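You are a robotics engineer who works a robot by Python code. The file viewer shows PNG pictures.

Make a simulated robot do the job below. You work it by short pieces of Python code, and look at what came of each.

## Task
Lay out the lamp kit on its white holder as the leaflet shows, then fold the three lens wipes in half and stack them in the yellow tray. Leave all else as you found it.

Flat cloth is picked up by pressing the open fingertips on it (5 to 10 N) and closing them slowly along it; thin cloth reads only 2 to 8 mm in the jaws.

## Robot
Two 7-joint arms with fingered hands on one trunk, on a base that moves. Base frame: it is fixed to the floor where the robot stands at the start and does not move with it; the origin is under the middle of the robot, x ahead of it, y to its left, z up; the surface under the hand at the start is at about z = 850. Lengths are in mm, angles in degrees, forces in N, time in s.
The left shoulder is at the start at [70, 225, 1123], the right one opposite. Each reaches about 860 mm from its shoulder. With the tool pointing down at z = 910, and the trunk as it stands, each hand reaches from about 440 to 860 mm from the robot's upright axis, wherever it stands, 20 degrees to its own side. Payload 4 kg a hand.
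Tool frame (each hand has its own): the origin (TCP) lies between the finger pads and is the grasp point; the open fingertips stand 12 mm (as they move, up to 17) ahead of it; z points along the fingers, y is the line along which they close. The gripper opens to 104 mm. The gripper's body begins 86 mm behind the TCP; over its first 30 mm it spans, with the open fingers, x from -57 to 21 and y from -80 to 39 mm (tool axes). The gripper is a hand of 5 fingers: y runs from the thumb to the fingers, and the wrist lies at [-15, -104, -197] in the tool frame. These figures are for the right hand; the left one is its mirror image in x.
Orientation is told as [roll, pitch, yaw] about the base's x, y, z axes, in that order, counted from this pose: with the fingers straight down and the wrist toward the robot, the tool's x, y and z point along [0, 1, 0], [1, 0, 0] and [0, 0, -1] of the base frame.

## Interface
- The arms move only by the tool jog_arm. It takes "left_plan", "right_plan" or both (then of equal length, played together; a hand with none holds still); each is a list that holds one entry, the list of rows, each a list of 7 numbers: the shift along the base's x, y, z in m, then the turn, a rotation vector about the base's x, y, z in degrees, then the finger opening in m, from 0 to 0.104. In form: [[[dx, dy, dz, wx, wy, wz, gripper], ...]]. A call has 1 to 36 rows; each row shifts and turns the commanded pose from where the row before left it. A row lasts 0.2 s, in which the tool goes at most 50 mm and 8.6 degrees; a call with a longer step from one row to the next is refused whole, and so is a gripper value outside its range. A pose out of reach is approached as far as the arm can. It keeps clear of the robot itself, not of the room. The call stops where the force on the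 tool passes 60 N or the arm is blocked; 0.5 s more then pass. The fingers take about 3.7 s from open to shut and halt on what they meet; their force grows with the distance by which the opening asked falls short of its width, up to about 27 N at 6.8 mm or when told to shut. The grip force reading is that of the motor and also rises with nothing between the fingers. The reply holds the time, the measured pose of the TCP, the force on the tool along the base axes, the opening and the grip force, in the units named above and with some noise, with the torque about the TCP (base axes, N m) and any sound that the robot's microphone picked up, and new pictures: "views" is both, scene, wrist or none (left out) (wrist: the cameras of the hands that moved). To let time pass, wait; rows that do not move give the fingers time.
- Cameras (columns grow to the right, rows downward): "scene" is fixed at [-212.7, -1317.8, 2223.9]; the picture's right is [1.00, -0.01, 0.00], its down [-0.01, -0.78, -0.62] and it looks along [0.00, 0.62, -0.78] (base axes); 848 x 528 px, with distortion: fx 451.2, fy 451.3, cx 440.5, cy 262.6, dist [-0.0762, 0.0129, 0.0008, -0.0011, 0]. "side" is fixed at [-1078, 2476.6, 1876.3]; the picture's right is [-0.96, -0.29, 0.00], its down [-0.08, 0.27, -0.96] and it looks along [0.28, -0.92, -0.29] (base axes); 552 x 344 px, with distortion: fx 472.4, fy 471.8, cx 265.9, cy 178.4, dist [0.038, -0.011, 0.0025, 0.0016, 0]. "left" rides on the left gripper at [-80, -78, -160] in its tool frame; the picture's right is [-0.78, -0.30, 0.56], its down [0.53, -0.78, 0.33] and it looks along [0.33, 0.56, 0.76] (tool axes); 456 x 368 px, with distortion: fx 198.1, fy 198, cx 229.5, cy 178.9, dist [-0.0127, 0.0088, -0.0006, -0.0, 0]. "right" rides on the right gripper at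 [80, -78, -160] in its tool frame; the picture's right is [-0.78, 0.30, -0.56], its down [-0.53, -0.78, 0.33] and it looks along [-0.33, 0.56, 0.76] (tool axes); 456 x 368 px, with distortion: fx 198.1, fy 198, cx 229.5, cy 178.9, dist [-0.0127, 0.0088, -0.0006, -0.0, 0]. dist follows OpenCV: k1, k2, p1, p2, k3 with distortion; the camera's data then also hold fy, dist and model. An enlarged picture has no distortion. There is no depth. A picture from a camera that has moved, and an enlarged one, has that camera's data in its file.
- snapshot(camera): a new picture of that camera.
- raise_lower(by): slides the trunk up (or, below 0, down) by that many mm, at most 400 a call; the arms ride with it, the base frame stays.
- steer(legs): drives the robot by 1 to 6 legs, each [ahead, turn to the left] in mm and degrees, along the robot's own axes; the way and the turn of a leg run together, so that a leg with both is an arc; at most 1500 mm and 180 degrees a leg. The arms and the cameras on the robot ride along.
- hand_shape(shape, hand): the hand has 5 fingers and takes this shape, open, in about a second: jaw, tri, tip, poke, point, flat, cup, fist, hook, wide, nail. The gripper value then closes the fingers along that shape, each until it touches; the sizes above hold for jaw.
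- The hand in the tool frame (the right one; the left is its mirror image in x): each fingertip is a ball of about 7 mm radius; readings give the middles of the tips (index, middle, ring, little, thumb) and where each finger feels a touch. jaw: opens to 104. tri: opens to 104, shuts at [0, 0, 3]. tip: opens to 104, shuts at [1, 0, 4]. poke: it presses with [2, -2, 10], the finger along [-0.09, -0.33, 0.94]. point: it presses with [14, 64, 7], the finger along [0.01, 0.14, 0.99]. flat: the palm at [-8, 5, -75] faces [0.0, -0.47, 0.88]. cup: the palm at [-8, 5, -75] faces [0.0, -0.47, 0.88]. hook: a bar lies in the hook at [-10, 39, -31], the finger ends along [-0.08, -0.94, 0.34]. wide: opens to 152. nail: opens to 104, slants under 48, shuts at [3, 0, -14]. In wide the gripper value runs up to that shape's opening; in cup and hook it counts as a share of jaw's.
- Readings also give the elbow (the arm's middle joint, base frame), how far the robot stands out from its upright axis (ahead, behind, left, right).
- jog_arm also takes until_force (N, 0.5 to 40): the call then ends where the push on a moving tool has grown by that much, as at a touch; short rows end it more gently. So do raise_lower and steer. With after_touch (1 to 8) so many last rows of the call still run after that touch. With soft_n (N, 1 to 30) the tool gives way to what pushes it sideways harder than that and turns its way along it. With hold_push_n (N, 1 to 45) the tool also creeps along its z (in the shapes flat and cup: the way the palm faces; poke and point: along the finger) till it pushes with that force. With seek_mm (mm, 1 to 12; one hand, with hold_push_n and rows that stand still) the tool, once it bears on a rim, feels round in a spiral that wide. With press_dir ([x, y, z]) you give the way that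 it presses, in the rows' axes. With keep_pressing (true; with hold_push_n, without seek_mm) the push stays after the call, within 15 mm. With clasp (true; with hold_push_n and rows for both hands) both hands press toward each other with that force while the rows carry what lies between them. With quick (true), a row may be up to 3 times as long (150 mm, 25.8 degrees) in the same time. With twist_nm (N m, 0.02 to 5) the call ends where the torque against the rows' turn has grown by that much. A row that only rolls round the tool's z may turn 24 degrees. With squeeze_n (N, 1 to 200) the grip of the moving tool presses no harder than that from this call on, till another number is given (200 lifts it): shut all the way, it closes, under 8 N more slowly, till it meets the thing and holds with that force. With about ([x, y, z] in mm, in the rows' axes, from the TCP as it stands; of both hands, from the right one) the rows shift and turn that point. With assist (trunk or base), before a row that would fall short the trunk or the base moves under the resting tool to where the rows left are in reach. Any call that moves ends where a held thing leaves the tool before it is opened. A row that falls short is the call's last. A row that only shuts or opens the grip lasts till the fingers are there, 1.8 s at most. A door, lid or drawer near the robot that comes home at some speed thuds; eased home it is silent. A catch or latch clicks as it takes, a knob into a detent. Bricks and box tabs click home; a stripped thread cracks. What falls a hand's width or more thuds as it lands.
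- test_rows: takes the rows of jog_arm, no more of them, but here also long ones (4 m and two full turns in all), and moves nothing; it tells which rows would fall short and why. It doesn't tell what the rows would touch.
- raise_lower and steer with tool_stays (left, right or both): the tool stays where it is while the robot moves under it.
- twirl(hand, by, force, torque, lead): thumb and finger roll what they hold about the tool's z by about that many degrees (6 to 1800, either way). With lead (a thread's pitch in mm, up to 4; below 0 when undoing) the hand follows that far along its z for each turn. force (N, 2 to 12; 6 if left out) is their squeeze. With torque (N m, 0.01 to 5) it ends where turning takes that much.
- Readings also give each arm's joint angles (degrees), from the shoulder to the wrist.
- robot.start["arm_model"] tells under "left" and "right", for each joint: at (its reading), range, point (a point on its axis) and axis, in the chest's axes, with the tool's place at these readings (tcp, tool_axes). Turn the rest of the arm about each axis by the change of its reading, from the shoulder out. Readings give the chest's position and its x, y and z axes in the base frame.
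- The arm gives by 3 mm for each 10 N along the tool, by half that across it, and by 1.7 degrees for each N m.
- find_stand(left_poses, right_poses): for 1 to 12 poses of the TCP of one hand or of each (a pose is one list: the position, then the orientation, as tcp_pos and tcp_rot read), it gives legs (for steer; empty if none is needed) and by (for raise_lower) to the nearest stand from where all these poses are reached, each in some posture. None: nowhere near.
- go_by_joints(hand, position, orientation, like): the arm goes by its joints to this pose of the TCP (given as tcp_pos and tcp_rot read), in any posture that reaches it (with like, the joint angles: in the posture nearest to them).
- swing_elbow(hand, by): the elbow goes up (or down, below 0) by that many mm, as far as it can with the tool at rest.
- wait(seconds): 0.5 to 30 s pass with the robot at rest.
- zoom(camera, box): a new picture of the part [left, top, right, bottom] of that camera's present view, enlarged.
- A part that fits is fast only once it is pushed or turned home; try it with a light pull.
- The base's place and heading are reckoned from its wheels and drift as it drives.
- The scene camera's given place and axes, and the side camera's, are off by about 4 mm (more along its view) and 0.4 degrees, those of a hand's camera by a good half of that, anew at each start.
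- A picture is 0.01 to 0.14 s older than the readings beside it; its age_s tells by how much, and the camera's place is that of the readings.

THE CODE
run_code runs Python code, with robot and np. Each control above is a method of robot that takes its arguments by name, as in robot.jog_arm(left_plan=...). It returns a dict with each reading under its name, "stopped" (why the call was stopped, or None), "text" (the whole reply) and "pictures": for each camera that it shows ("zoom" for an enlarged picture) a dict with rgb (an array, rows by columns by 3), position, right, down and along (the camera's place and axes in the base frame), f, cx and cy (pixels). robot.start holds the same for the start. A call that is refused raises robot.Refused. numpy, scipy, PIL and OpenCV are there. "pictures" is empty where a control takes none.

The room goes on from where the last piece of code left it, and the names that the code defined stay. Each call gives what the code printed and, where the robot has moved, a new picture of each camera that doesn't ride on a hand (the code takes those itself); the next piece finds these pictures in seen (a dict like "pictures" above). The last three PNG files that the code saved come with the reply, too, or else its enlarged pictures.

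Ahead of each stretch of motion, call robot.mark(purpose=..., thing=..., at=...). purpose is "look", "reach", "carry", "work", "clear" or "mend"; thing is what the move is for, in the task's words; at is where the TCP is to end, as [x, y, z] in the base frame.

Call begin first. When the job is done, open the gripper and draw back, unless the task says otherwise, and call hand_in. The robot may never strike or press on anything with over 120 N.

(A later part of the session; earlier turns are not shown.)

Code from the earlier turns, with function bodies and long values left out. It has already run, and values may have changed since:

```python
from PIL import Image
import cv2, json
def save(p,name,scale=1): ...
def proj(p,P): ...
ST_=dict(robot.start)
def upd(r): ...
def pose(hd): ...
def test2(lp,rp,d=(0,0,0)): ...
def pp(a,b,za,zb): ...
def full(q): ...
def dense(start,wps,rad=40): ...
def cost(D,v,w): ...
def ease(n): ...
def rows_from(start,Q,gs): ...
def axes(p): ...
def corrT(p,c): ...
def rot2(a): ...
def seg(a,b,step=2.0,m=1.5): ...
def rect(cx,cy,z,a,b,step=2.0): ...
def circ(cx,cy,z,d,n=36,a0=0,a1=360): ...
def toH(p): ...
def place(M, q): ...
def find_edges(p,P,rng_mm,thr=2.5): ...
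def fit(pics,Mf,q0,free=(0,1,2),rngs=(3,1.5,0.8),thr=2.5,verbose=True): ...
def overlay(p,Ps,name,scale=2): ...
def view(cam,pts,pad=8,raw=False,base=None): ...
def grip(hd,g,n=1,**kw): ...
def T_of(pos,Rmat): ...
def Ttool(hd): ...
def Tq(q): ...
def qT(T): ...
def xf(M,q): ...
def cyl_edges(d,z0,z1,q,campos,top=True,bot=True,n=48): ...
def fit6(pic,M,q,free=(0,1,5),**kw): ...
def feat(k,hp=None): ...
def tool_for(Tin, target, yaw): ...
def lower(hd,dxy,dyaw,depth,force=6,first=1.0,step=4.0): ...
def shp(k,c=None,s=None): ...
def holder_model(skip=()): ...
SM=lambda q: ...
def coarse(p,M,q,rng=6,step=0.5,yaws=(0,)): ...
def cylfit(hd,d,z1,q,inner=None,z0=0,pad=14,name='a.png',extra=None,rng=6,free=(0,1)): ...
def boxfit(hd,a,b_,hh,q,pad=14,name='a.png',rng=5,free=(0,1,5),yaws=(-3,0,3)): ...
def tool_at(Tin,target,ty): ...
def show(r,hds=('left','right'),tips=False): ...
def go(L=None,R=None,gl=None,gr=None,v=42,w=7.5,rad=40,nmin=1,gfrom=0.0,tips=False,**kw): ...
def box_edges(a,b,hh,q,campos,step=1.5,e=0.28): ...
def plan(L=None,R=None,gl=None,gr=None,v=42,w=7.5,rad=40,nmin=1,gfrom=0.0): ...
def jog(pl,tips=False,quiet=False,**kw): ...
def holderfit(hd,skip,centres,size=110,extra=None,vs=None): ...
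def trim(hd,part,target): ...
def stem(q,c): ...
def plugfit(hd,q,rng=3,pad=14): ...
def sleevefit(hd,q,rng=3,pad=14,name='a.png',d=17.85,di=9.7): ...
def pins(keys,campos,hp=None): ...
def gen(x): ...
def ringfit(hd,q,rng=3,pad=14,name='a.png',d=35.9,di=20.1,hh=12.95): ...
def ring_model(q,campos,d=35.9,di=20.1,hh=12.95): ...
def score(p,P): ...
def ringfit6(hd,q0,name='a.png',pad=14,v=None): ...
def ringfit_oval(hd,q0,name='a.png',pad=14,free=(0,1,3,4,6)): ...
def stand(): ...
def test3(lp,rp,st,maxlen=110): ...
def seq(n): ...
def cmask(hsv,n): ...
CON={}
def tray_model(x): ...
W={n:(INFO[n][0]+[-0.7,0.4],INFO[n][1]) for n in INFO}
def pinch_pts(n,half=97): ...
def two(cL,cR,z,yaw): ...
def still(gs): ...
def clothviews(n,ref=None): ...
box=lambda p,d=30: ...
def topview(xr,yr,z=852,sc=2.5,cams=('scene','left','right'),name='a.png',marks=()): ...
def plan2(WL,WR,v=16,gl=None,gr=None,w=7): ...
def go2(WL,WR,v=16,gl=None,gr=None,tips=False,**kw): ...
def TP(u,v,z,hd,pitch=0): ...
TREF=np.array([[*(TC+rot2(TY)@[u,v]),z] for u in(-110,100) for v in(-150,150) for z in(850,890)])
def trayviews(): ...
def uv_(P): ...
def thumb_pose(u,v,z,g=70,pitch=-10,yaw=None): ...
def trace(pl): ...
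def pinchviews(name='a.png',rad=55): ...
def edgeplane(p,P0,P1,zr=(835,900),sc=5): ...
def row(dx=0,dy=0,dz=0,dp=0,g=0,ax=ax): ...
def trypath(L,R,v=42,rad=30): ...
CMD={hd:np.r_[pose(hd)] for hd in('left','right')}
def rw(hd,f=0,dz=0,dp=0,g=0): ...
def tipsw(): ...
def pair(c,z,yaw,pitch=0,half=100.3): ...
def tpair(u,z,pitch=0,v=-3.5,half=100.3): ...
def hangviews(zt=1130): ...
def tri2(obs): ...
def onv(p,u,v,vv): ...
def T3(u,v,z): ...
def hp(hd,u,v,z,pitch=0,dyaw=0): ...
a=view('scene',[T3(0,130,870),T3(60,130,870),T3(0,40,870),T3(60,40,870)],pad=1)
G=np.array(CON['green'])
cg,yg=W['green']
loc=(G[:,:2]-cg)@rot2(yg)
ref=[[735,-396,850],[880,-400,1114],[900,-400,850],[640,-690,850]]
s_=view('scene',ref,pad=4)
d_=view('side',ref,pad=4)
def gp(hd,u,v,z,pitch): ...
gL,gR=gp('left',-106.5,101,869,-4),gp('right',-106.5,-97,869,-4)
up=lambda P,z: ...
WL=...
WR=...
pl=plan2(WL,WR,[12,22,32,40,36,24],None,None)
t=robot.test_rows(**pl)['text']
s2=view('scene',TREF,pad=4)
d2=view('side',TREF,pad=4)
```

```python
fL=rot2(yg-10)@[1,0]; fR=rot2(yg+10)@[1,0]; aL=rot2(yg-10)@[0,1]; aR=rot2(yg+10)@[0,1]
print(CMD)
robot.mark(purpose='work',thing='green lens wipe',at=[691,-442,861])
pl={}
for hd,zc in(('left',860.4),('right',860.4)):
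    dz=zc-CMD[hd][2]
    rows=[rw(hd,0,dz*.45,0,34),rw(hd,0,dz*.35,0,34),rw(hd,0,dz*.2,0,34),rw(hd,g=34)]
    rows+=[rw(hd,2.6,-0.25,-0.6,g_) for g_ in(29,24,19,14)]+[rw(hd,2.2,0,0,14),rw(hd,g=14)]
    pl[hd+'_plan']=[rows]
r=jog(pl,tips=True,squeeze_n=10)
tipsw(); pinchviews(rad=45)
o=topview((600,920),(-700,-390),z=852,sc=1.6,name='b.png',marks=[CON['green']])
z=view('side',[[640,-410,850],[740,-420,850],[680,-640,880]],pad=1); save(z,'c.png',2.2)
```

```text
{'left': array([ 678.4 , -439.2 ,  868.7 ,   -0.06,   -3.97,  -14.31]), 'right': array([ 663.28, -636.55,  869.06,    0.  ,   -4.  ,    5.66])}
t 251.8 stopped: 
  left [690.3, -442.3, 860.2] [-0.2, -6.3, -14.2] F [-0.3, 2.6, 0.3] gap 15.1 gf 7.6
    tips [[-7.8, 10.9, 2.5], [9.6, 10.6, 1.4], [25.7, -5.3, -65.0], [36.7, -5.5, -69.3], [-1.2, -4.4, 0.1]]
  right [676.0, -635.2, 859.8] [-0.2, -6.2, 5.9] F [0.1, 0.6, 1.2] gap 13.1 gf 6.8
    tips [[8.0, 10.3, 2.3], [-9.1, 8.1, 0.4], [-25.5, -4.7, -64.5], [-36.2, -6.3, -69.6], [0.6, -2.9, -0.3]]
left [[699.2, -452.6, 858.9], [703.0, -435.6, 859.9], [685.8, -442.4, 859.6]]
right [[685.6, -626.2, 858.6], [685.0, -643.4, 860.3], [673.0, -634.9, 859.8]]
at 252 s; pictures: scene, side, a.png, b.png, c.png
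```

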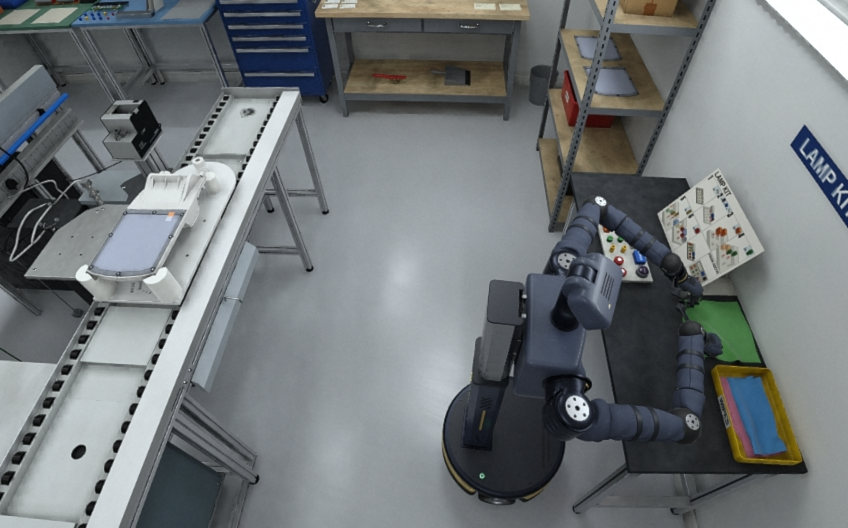

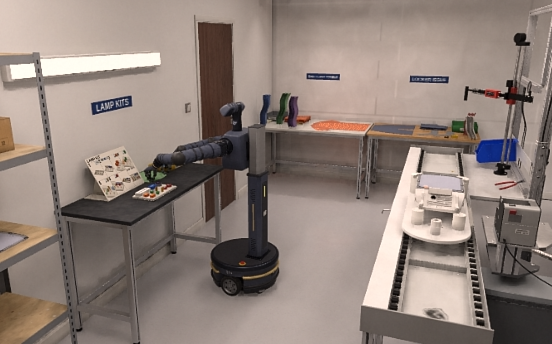

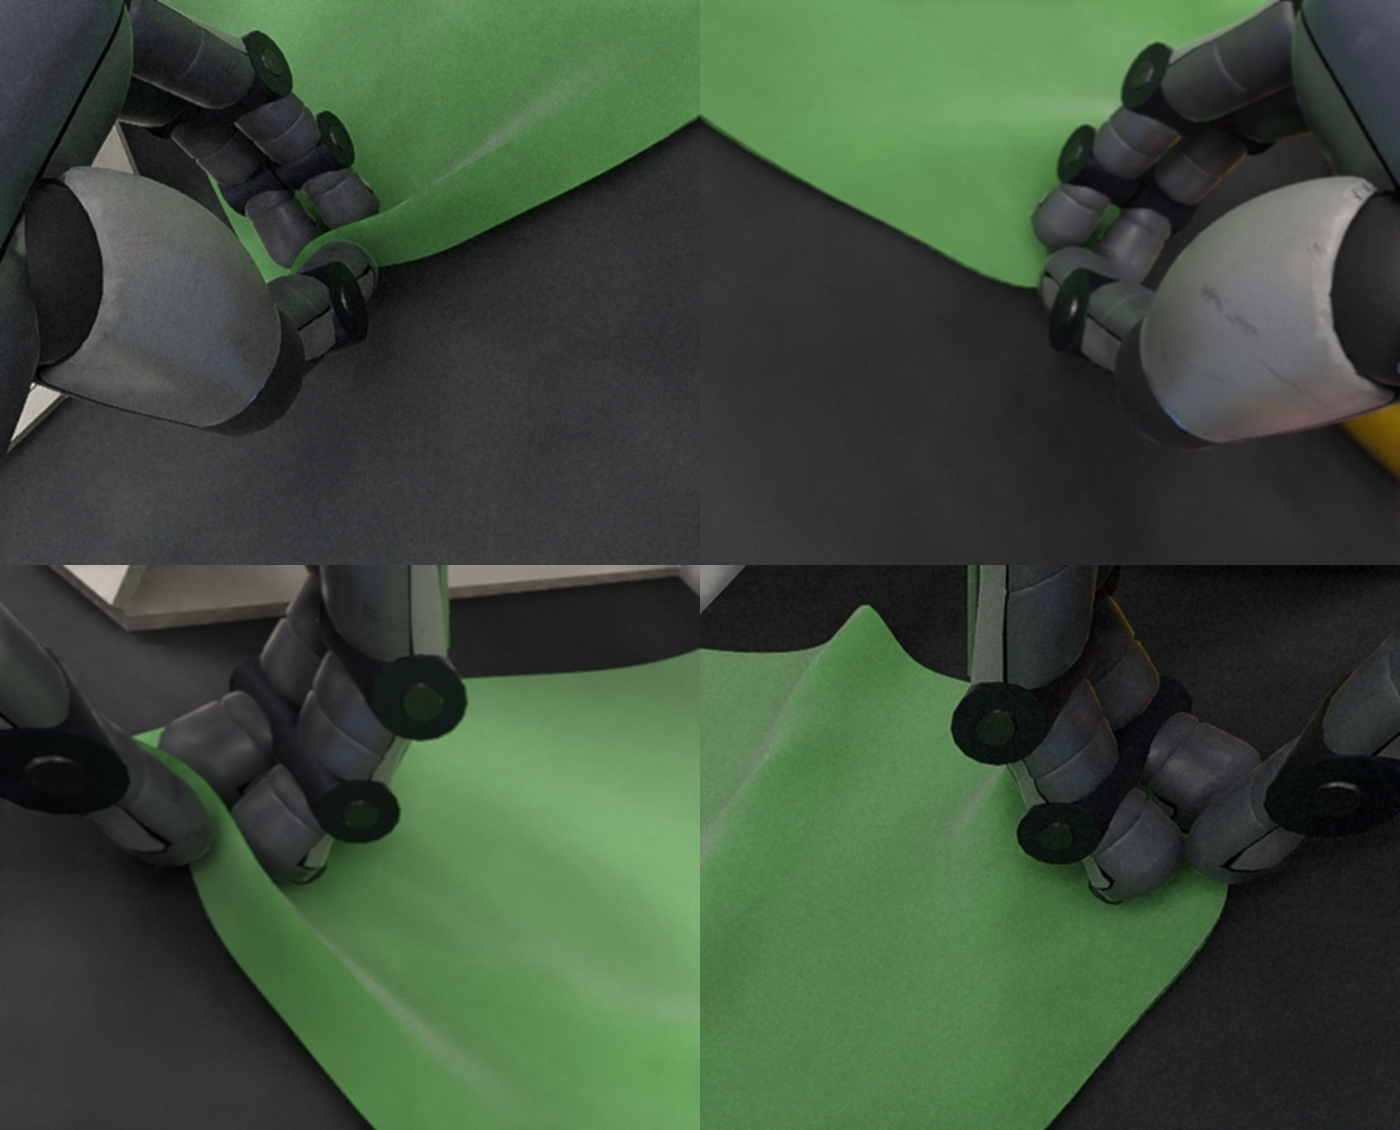

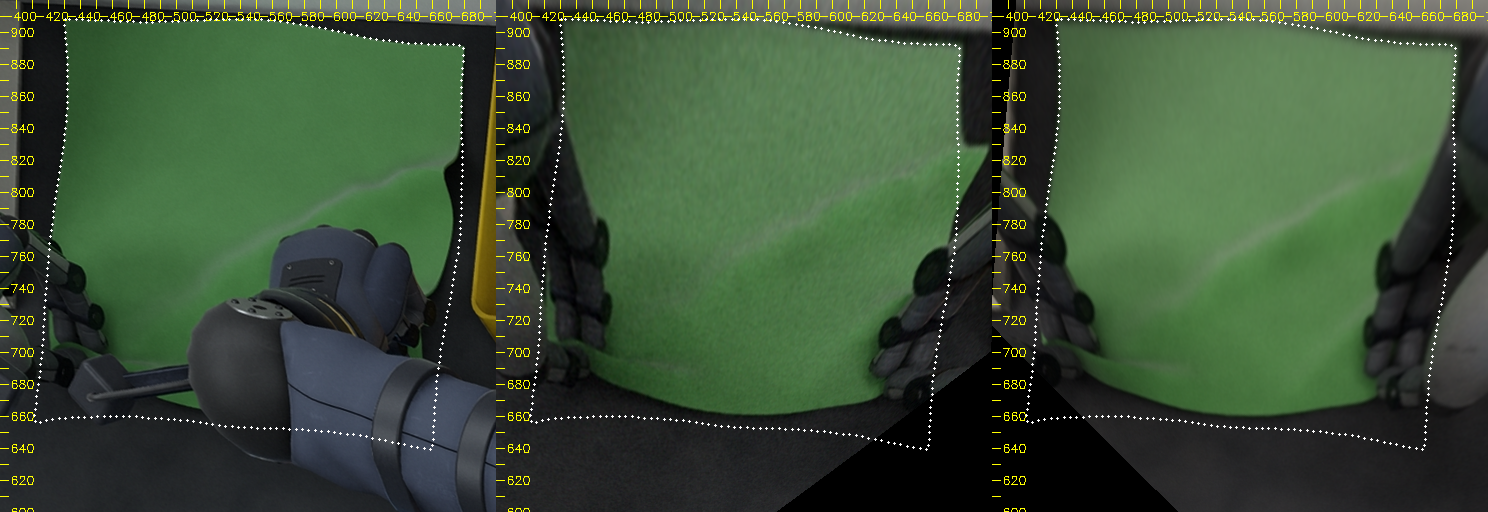

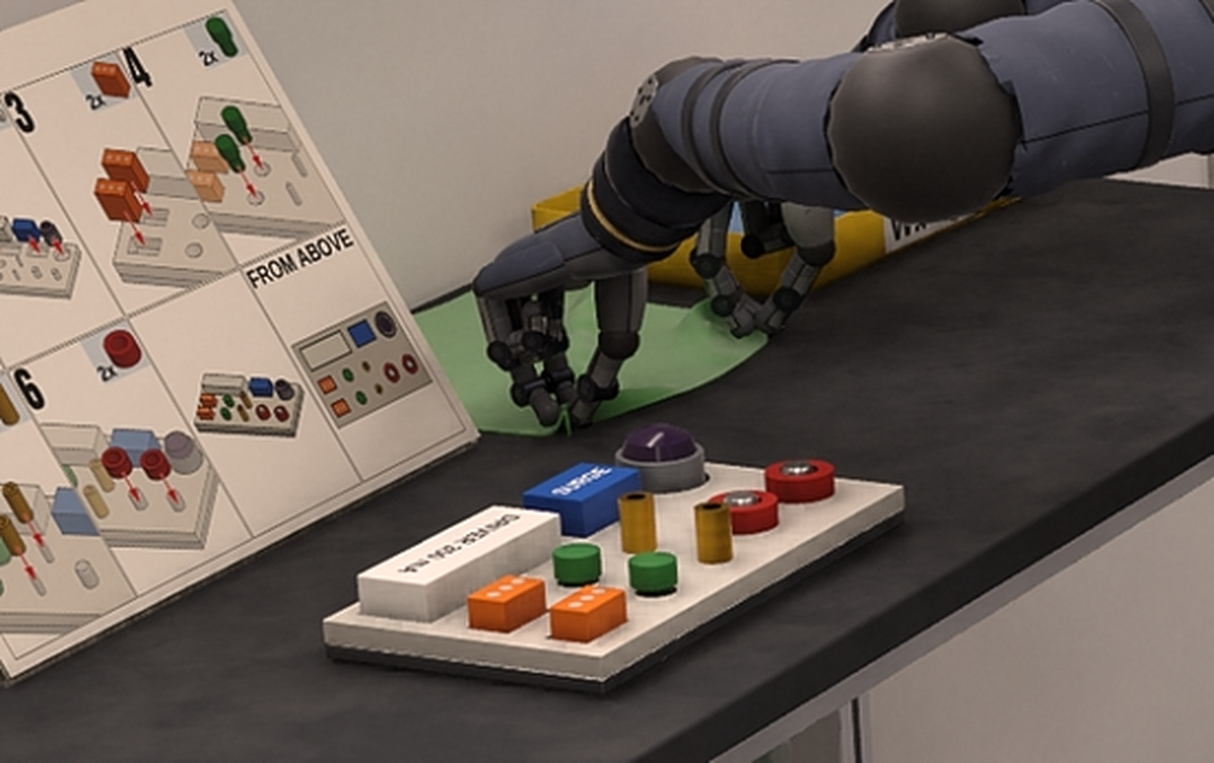

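```python
robot.mark(purpose='mend',thing='green lens wipe',at=[704,-631,860])
c=CMD['right'].copy(); print(c)
d=np.array([691.5,-632.0])-c[:2]
def rr(fr,dz,dp,g): return row(d[0]*fr,d[1]*fr,dz,dp,g,aR)
dz_end=860.0-c[2]-17
rows=[rr(0,8,0,14),rr(.15,7,1.2,36),rr(.25,2,1.3,36),rr(.3,0,1.3,36),rr(.3,dz_end*.2,1.1,36),rr(0,dz_end*.4,0,36),rr(0,dz_end*.28,0,36),rr(0,dz_end*.12,0,36),rr(0,0,0,36)]
r=jog({'right_plan':[rows]},tips=True,squeeze_n=10)
tipsw(); pinchviews(rad=45)
```

```text
[ 675.87 -635.29  859.52   -0.06   -6.34    5.73]
t 253.8 stopped: 
  right [691.1, -632.0, 863.1] [-0.1, -1.6, 5.7] F [-0.1, 0.0, 5.9] gap 36.0 gf 0.1
    tips [[9.5, 25.2, 4.4], [-9.2, 25.4, 4.1], [-24.4, -7.5, -54.8], [-36.9, -8.4, -61.7], [-0.4, -26.2, 3.2]]
left [[698.9, -453.0, 859.2], [703.9, -437.0, 860.0], [683.5, -441.1, 859.1]]
right [[715.3, -620.0, 859.4], [717.4, -638.6, 859.7], [665.2, -635.0, 859.2]]
at 254 s; pictures: scene, side, a.png
```

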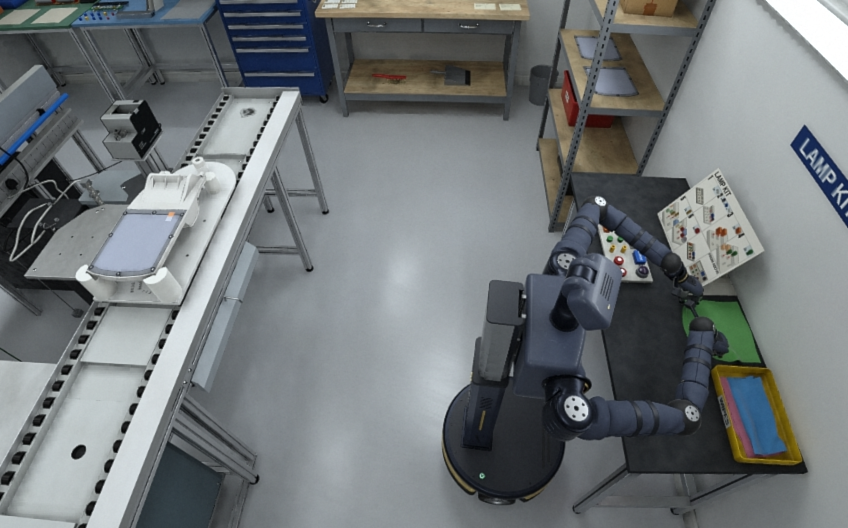

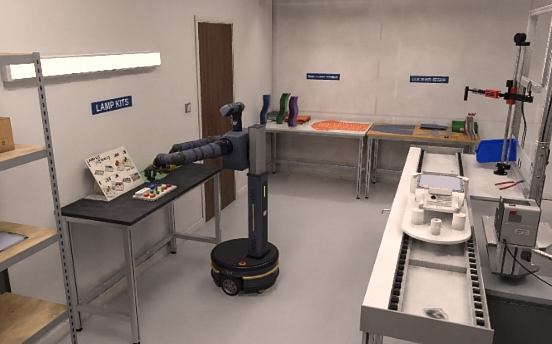

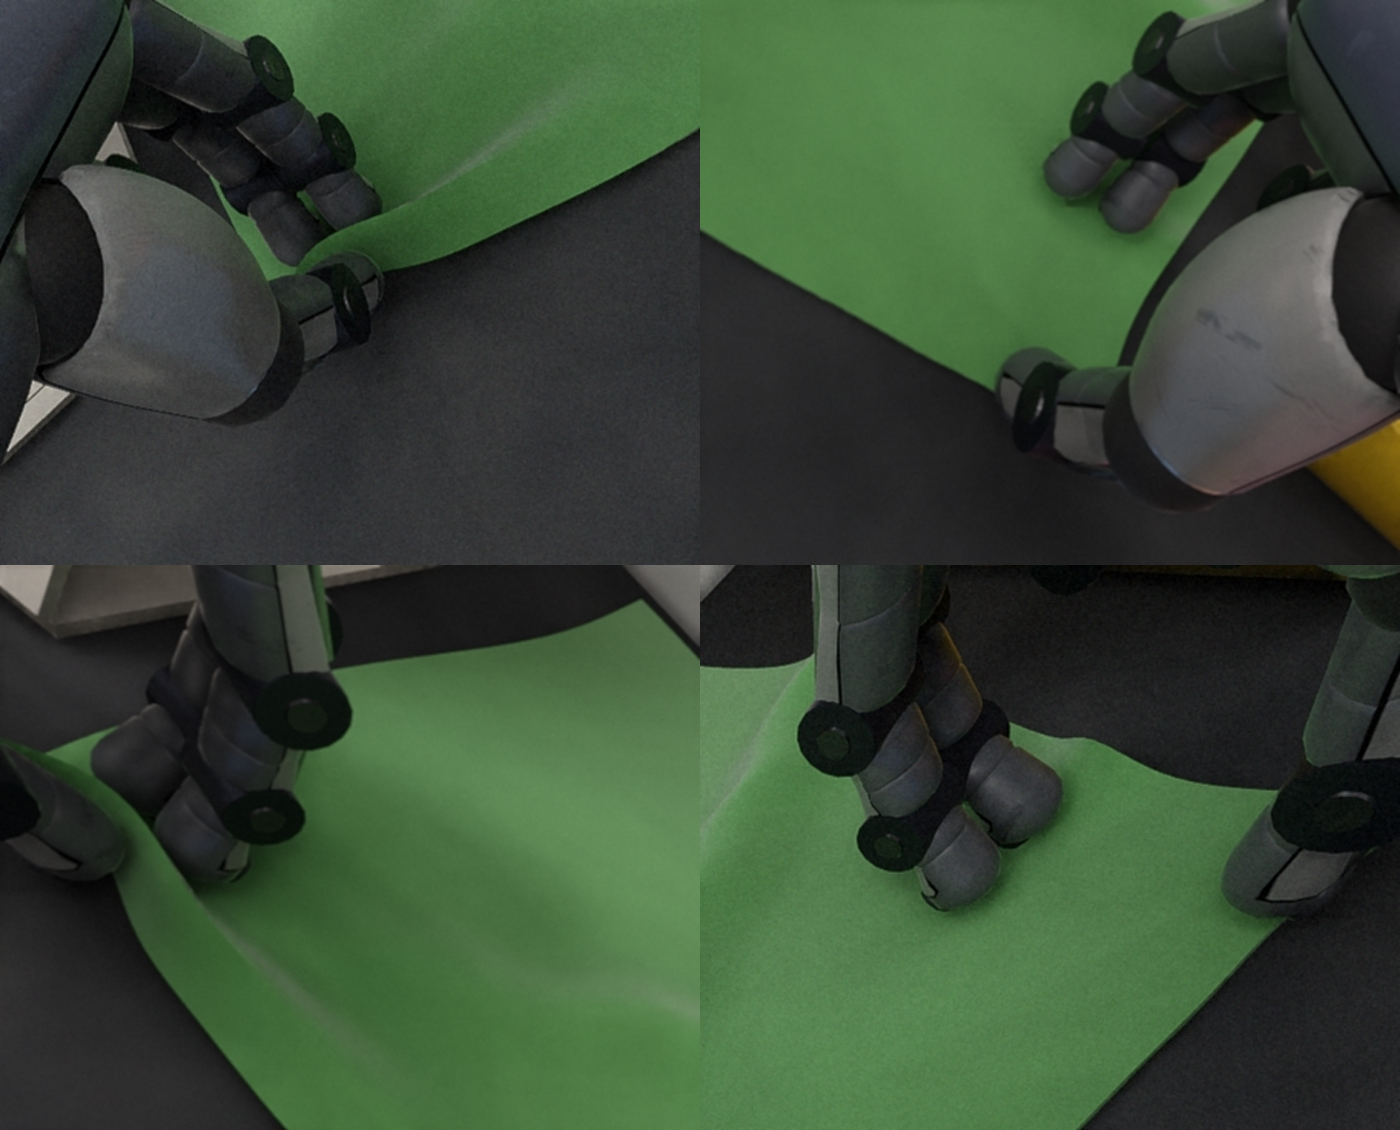

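```python
robot.mark(purpose='work',thing='green lens wipe',at=[698,-631,860])
h='right'
rows=[rw(h,-1,5,0,36),rw(h,-5,1,-0.3,36),rw(h,-1,-3,-0.1,36),rw(h,0,-3,0,36),rw(h,g=36)]
rows+=[rw(h,2.6,-0.4,dp,g_) for dp,g_ in((-0.4,31),(-0.6,26),(-0.8,21),(-0.9,16))]+[rw(h,2.4,-0.2,-0.6,14),rw(h,0.8,0,0,14)]
r=jog({'right_plan':[rows]},tips=True,squeeze_n=10)
tipsw(); pinchviews(rad=45)
```

```text
t 255.2 stopped: stopped in row 3 (left hand): the held thing left the tool; the comman
  right [684.3, -632.6, 864.2] [-0.2, -2.0, 5.7] F [1.9, 0.1, 2.2] gap 36.6 gf 0.1
    tips [[9.5, 25.2, 4.4], [-9.2, 25.4, 4.1], [-24.4, -7.5, -54.8], [-36.9, -8.4, -61.7], [-0.4, -26.2, 3.2]]
left [[704.6, -455.5, 862.7], [708.5, -438.3, 862.3], [676.1, -439.4, 859.9]]
right [[708.6, -620.6, 860.6], [710.6, -639.2, 861.0], [658.4, -635.6, 860.1]]
at 255 s; pictures: scene, side, a.png
```

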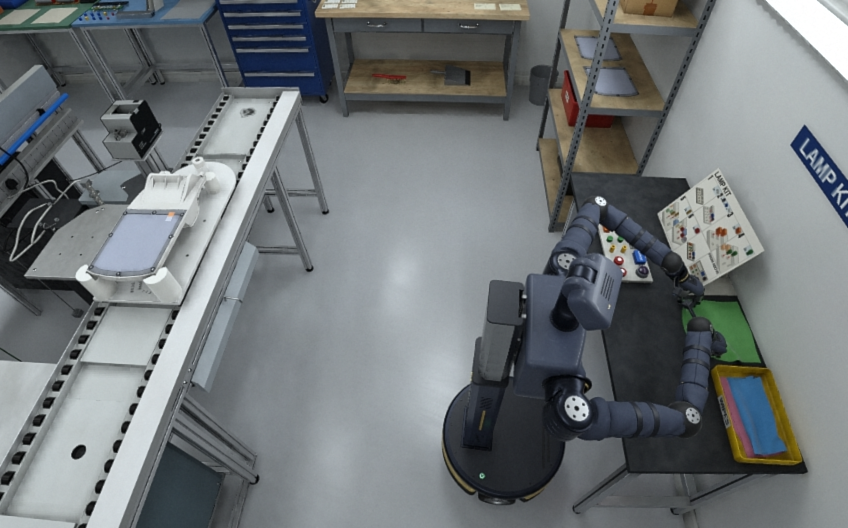

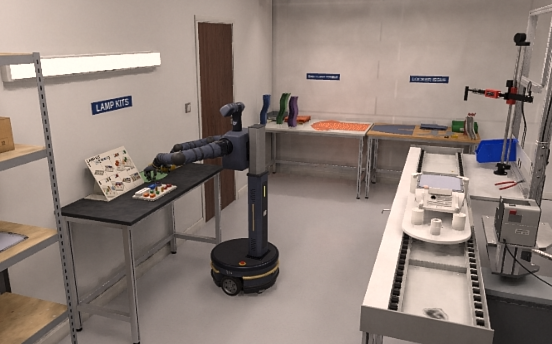

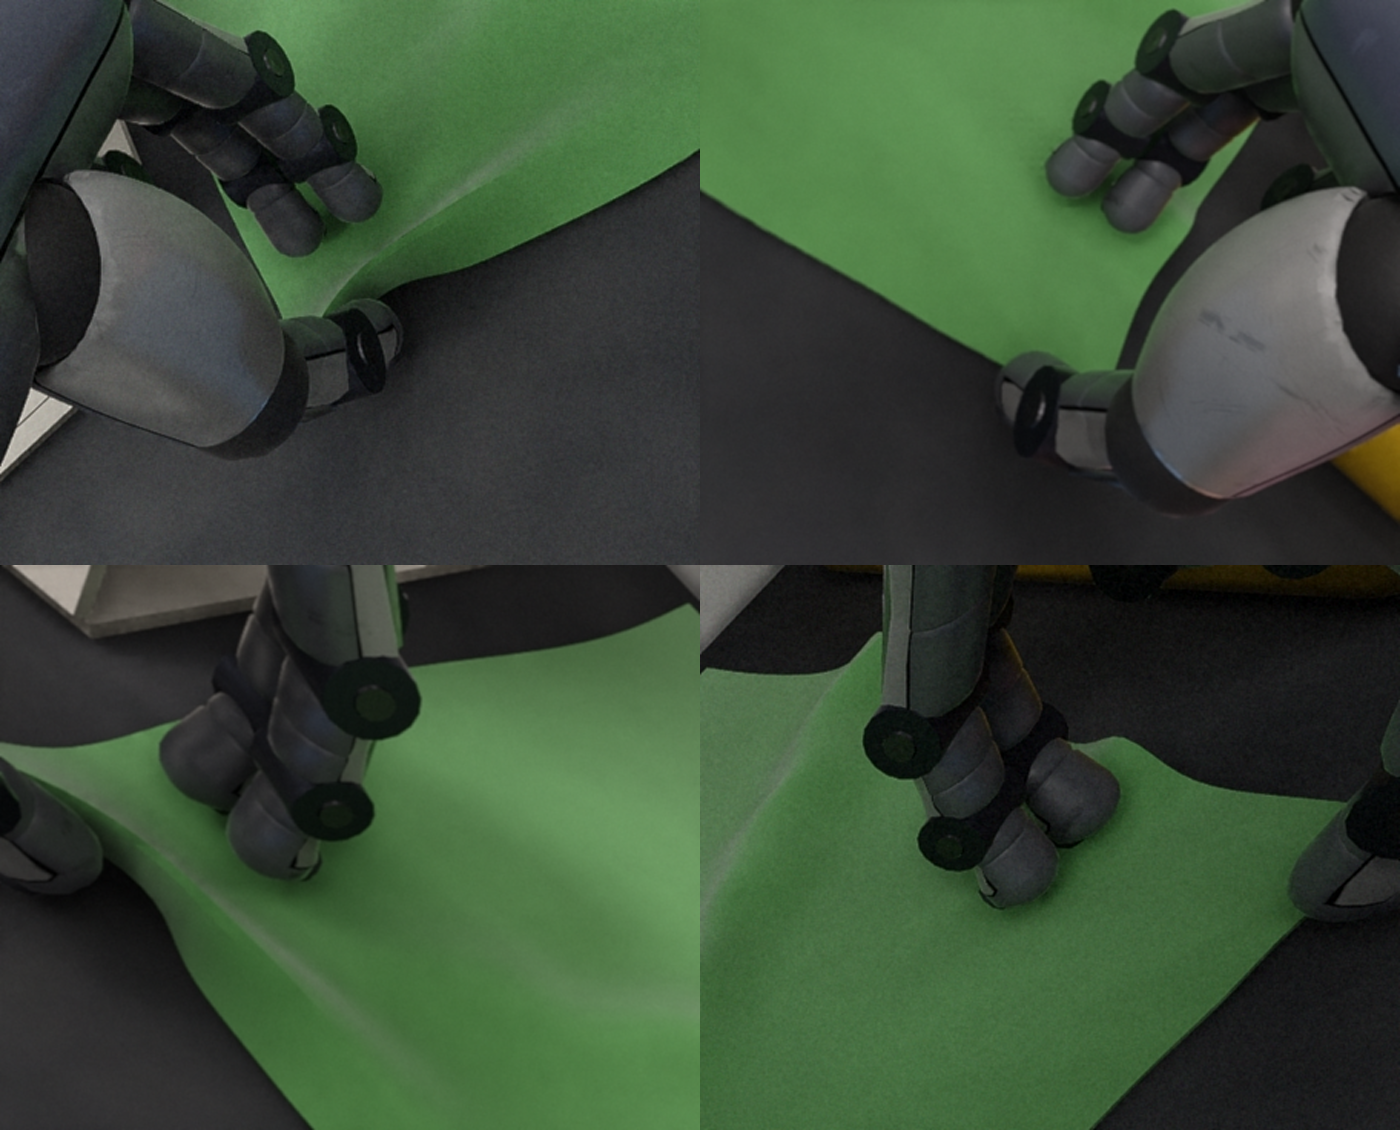

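```python
for hd in('left','right'): print(hd,pose(hd),ST_[hd+'_fingertips'],ST_[hd+'_finger_gap'],ST_[hd+'_wrist_force'],CMD[hd])
o=topview((630,780),(-690,-390),z=852,sc=2.4,name='b.png',cams=('left','right'))
z=view('side',[[640,-410,850],[740,-420,850]],pad=1); u_,v_=proj(z,np.array([[690,-420,860]]))[0].astype(int)
Image.fromarray(cv2.resize(np.clip(z['rgb'][v_-45:v_+25,u_-55:u_+55]*1.6,0,255).astype(np.uint8),None,fx=9,fy=9,interpolation=cv2.INTER_CUBIC)).save('c.png')
```

```text
left (array([ 692.6, -443.4,  864.9]), array([ -0.3,  -6.7, -14.1])) [[-8.8, 14.2, 3.9], [8.8, 13.8, 4.2], [24.8, -7.4, -54.9], [35.9, -9.4, -60.5], [-0.1, -17.5, 3.0]] 15.3 [2.5, 1.9, 4.2] [ 690.52 -442.32  859.64   -0.1    -6.35  -14.27]
right (array([ 684.3, -632.6,  864.2]), array([-0.2, -2. ,  5.7])) [[9.5, 25.2, 4.4], [-9.2, 25.4, 4.1], [-24.4, -7.5, -54.8], [-36.9, -8.4, -61.7], [-0.4, -26.2, 3.2]] 36.6 [1.9, 0.1, 2.2] [ 684.3 -632.6  864.2   -0.2   -2.     5.7]
at 255 s; pictures: b.png, c.png
```

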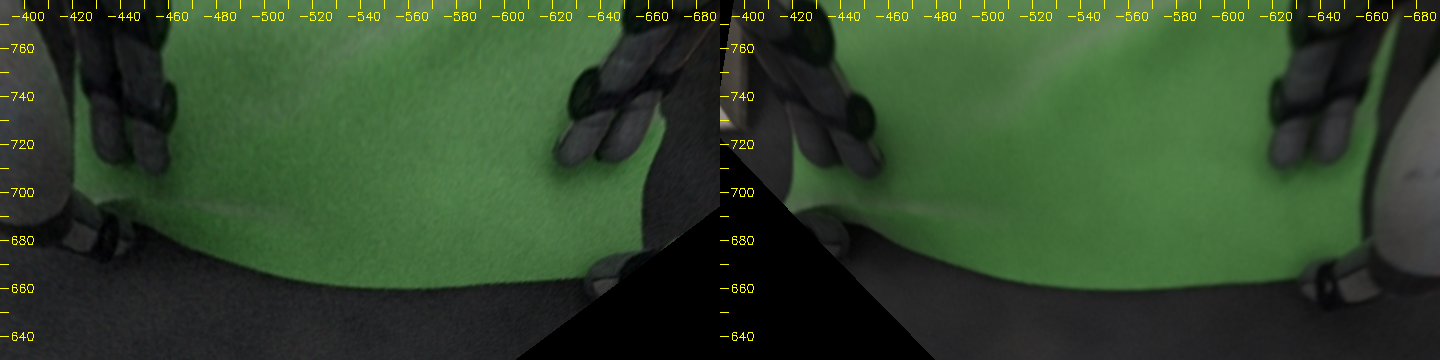

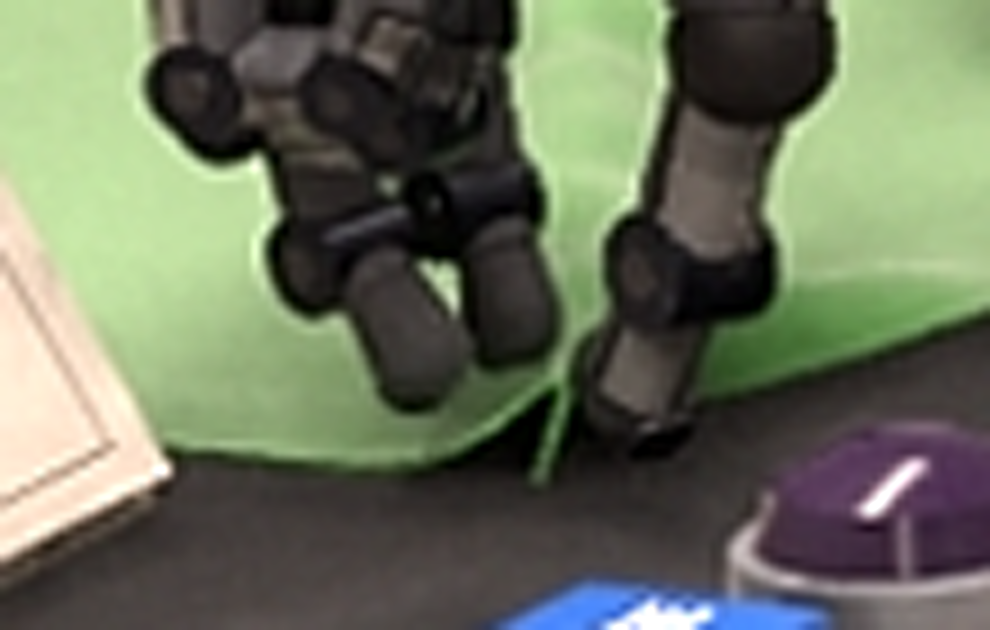

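```python
CMD={hd:np.r_[pose(hd)] for hd in('left','right')}
robot.mark(purpose='work',thing='green lens wipe',at=[698,-631,860])
h='right'
Rr=[rw(h,0,-1.5,0.7,36),rw(h,0,-1.4,0.4,36),rw(h,g=36)]
Rr+=[rw(h,2.6,-0.4,dp,g_) for dp,g_ in((-0.2,31),(-0.3,26),(-0.5,21),(-0.7,16))]+[rw(h,2.4,-0.4,-0.9,10),rw(h,1.2,0,0,0),rw(h,g=0),rw(h,g=0)]
h='left'
Lr=[rw(h,0,-1,2,14),rw(h,0,-1.5,1.5,14),rw(h,0,-0.9,0.7,14)]+[rw(h,g=14)]*3+[rw(h,1.0,-0.7,-0.3,10),rw(h,1.5,-0.8,-0.5,5),rw(h,1.0,-0.5,-0.3,0),rw(h,g=0),rw(h,g=0)]
r=jog({'left_plan':[Lr],'right_plan':[Rr]},tips=True,squeeze_n=12)
tipsw(); pinchviews(rad=45)
z=view('side',[[640,-410,850],[740,-420,850],[680,-640,880]],pad=1); save(z,'c.png',2.2)
```

```text
t 257.9 stopped: 
  left [693.8, -443.5, 861.4] [-0.1, -3.5, -14.2] F [-1.8, 3.6, 7.1] gap 6.3 gf 11.9
    tips [[-7.5, 6.0, 2.5], [9.5, 6.1, 2.3], [24.5, -6.0, -64.4], [36.1, -5.7, -70.6], [-1.3, -7.7, 1.1]]
    touch [None, None, None, None, [-4.2, -9.4, 11.0]]
  right [696.5, -630.0, 861.8] [-0.3, -3.5, 5.8] F [-1.3, 0.1, 3.1] gap 9.3 gf 12.0
    tips [[7.7, 10.0, 4.1], [-8.9, 8.8, 2.1], [-25.4, -5.1, -64.9], [-36.6, -5.9, -71.4], [2.5, -4.4, 0.2]]
left [[697.9, -452.3, 859.3], [702.2, -435.8, 859.5], [686.1, -442.9, 859.8]]
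right [[705.9, -621.3, 858.3], [706.3, -638.0, 860.3], [691.9, -628.0, 861.3]]
at 258 s; pictures: scene, side, a.png, c.png
```

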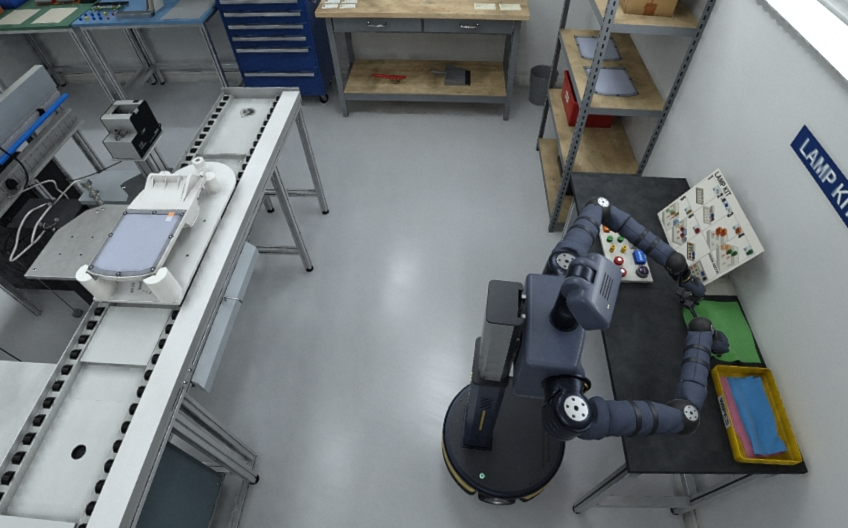

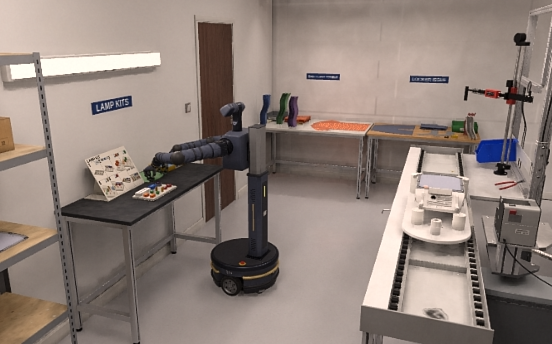

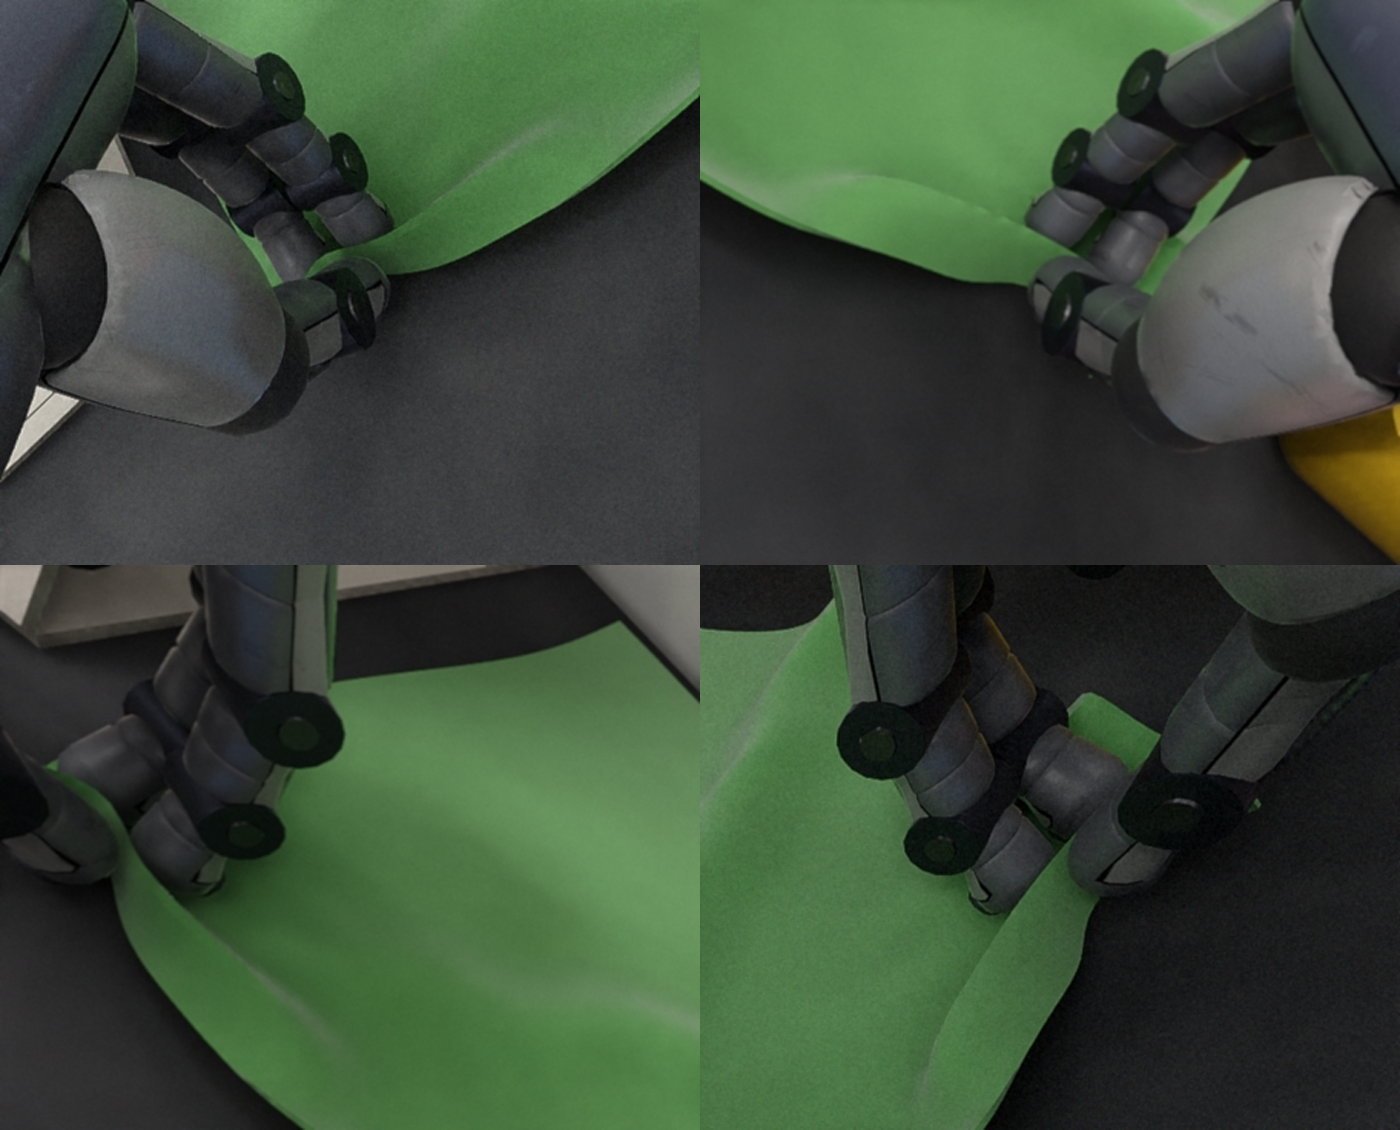

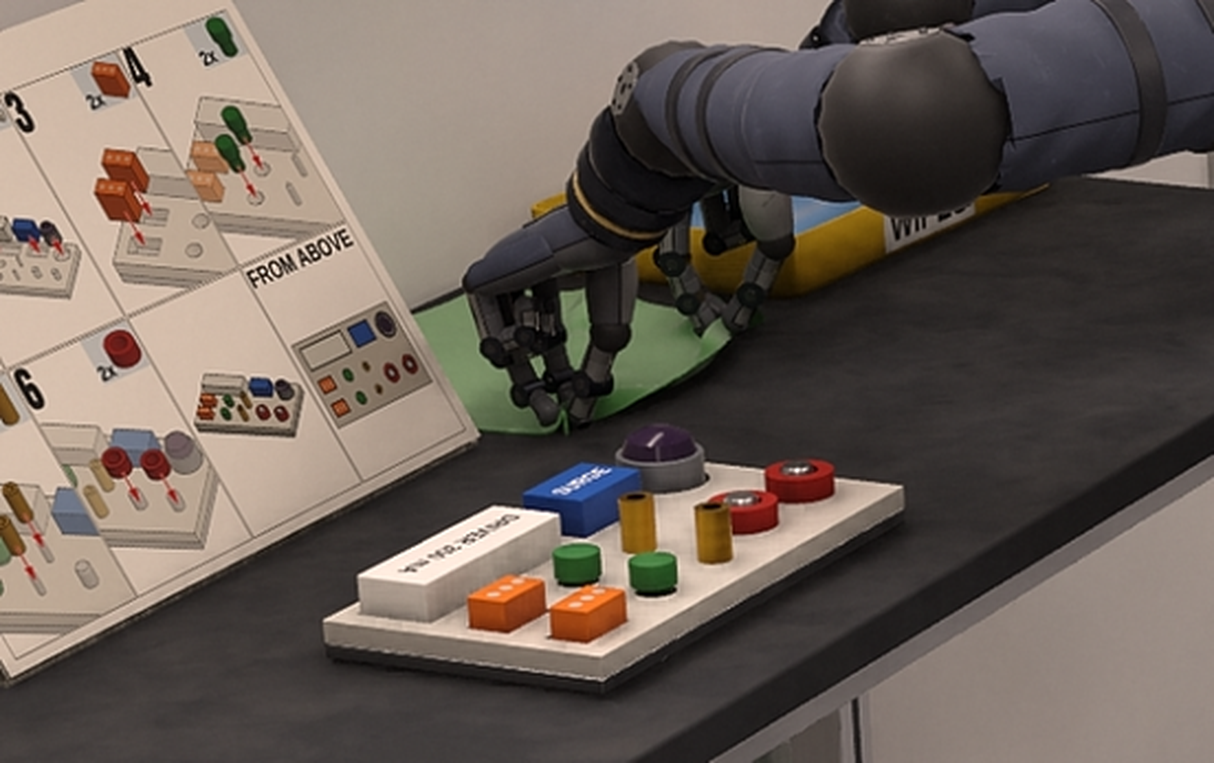

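```python
robot.mark(purpose='carry',thing='green lens wipe',at=[694,-442,904])
pl={}
for hd,sy in(('left',0.4),('right',-1)):
    pl[hd+'_plan']=[[row(0,0,1.5,0,0),row(0,0,2.5,0,0),row(0,sy*.5,7,0,0),row(0,sy*1,11,0,0),row(0,sy*1.2,13,0,0),row(0,sy*1,9,0,0)]]
r=jog(pl,tips=True,squeeze_n=12)
tipsw(); pinchviews(rad=45)
z=view('side',[[640,-410,850],[840,-420,850],[680,-640,920]],pad=1); save(z,'c.png',2.2)
```

```text
t 259.7 stopped: 
  left [694.9, -442.1, 901.2] [-0.1, -3.4, -14.2] F [0.3, 2.2, -0.1] gap 4.4 gf 12.1
    tips [[-9.3, 5.9, 2.7], [9.9, 3.8, 1.5], [25.1, -4.8, -66.2], [37.2, -5.4, -70.8], [-1.3, -7.7, 1.1]]
  right [698.3, -634.3, 903.3] [-0.3, -3.4, 5.8] F [-0.5, -0.7, -0.3] gap 8.4 gf 11.7
    tips [[7.7, 10.0, 4.1], [-9.2, 9.1, 2.3], [-24.4, -4.5, -66.9], [-36.6, -5.9, -71.4], [0.6, -4.9, 1.4]]
left [[698.5, -452.6, 898.9], [701.1, -433.5, 899.9], [687.2, -441.5, 899.6]]
right [[707.7, -625.6, 899.8], [708.4, -642.5, 901.6], [693.5, -634.2, 901.6]]
at 260 s; pictures: scene, side, a.png, c.png
```

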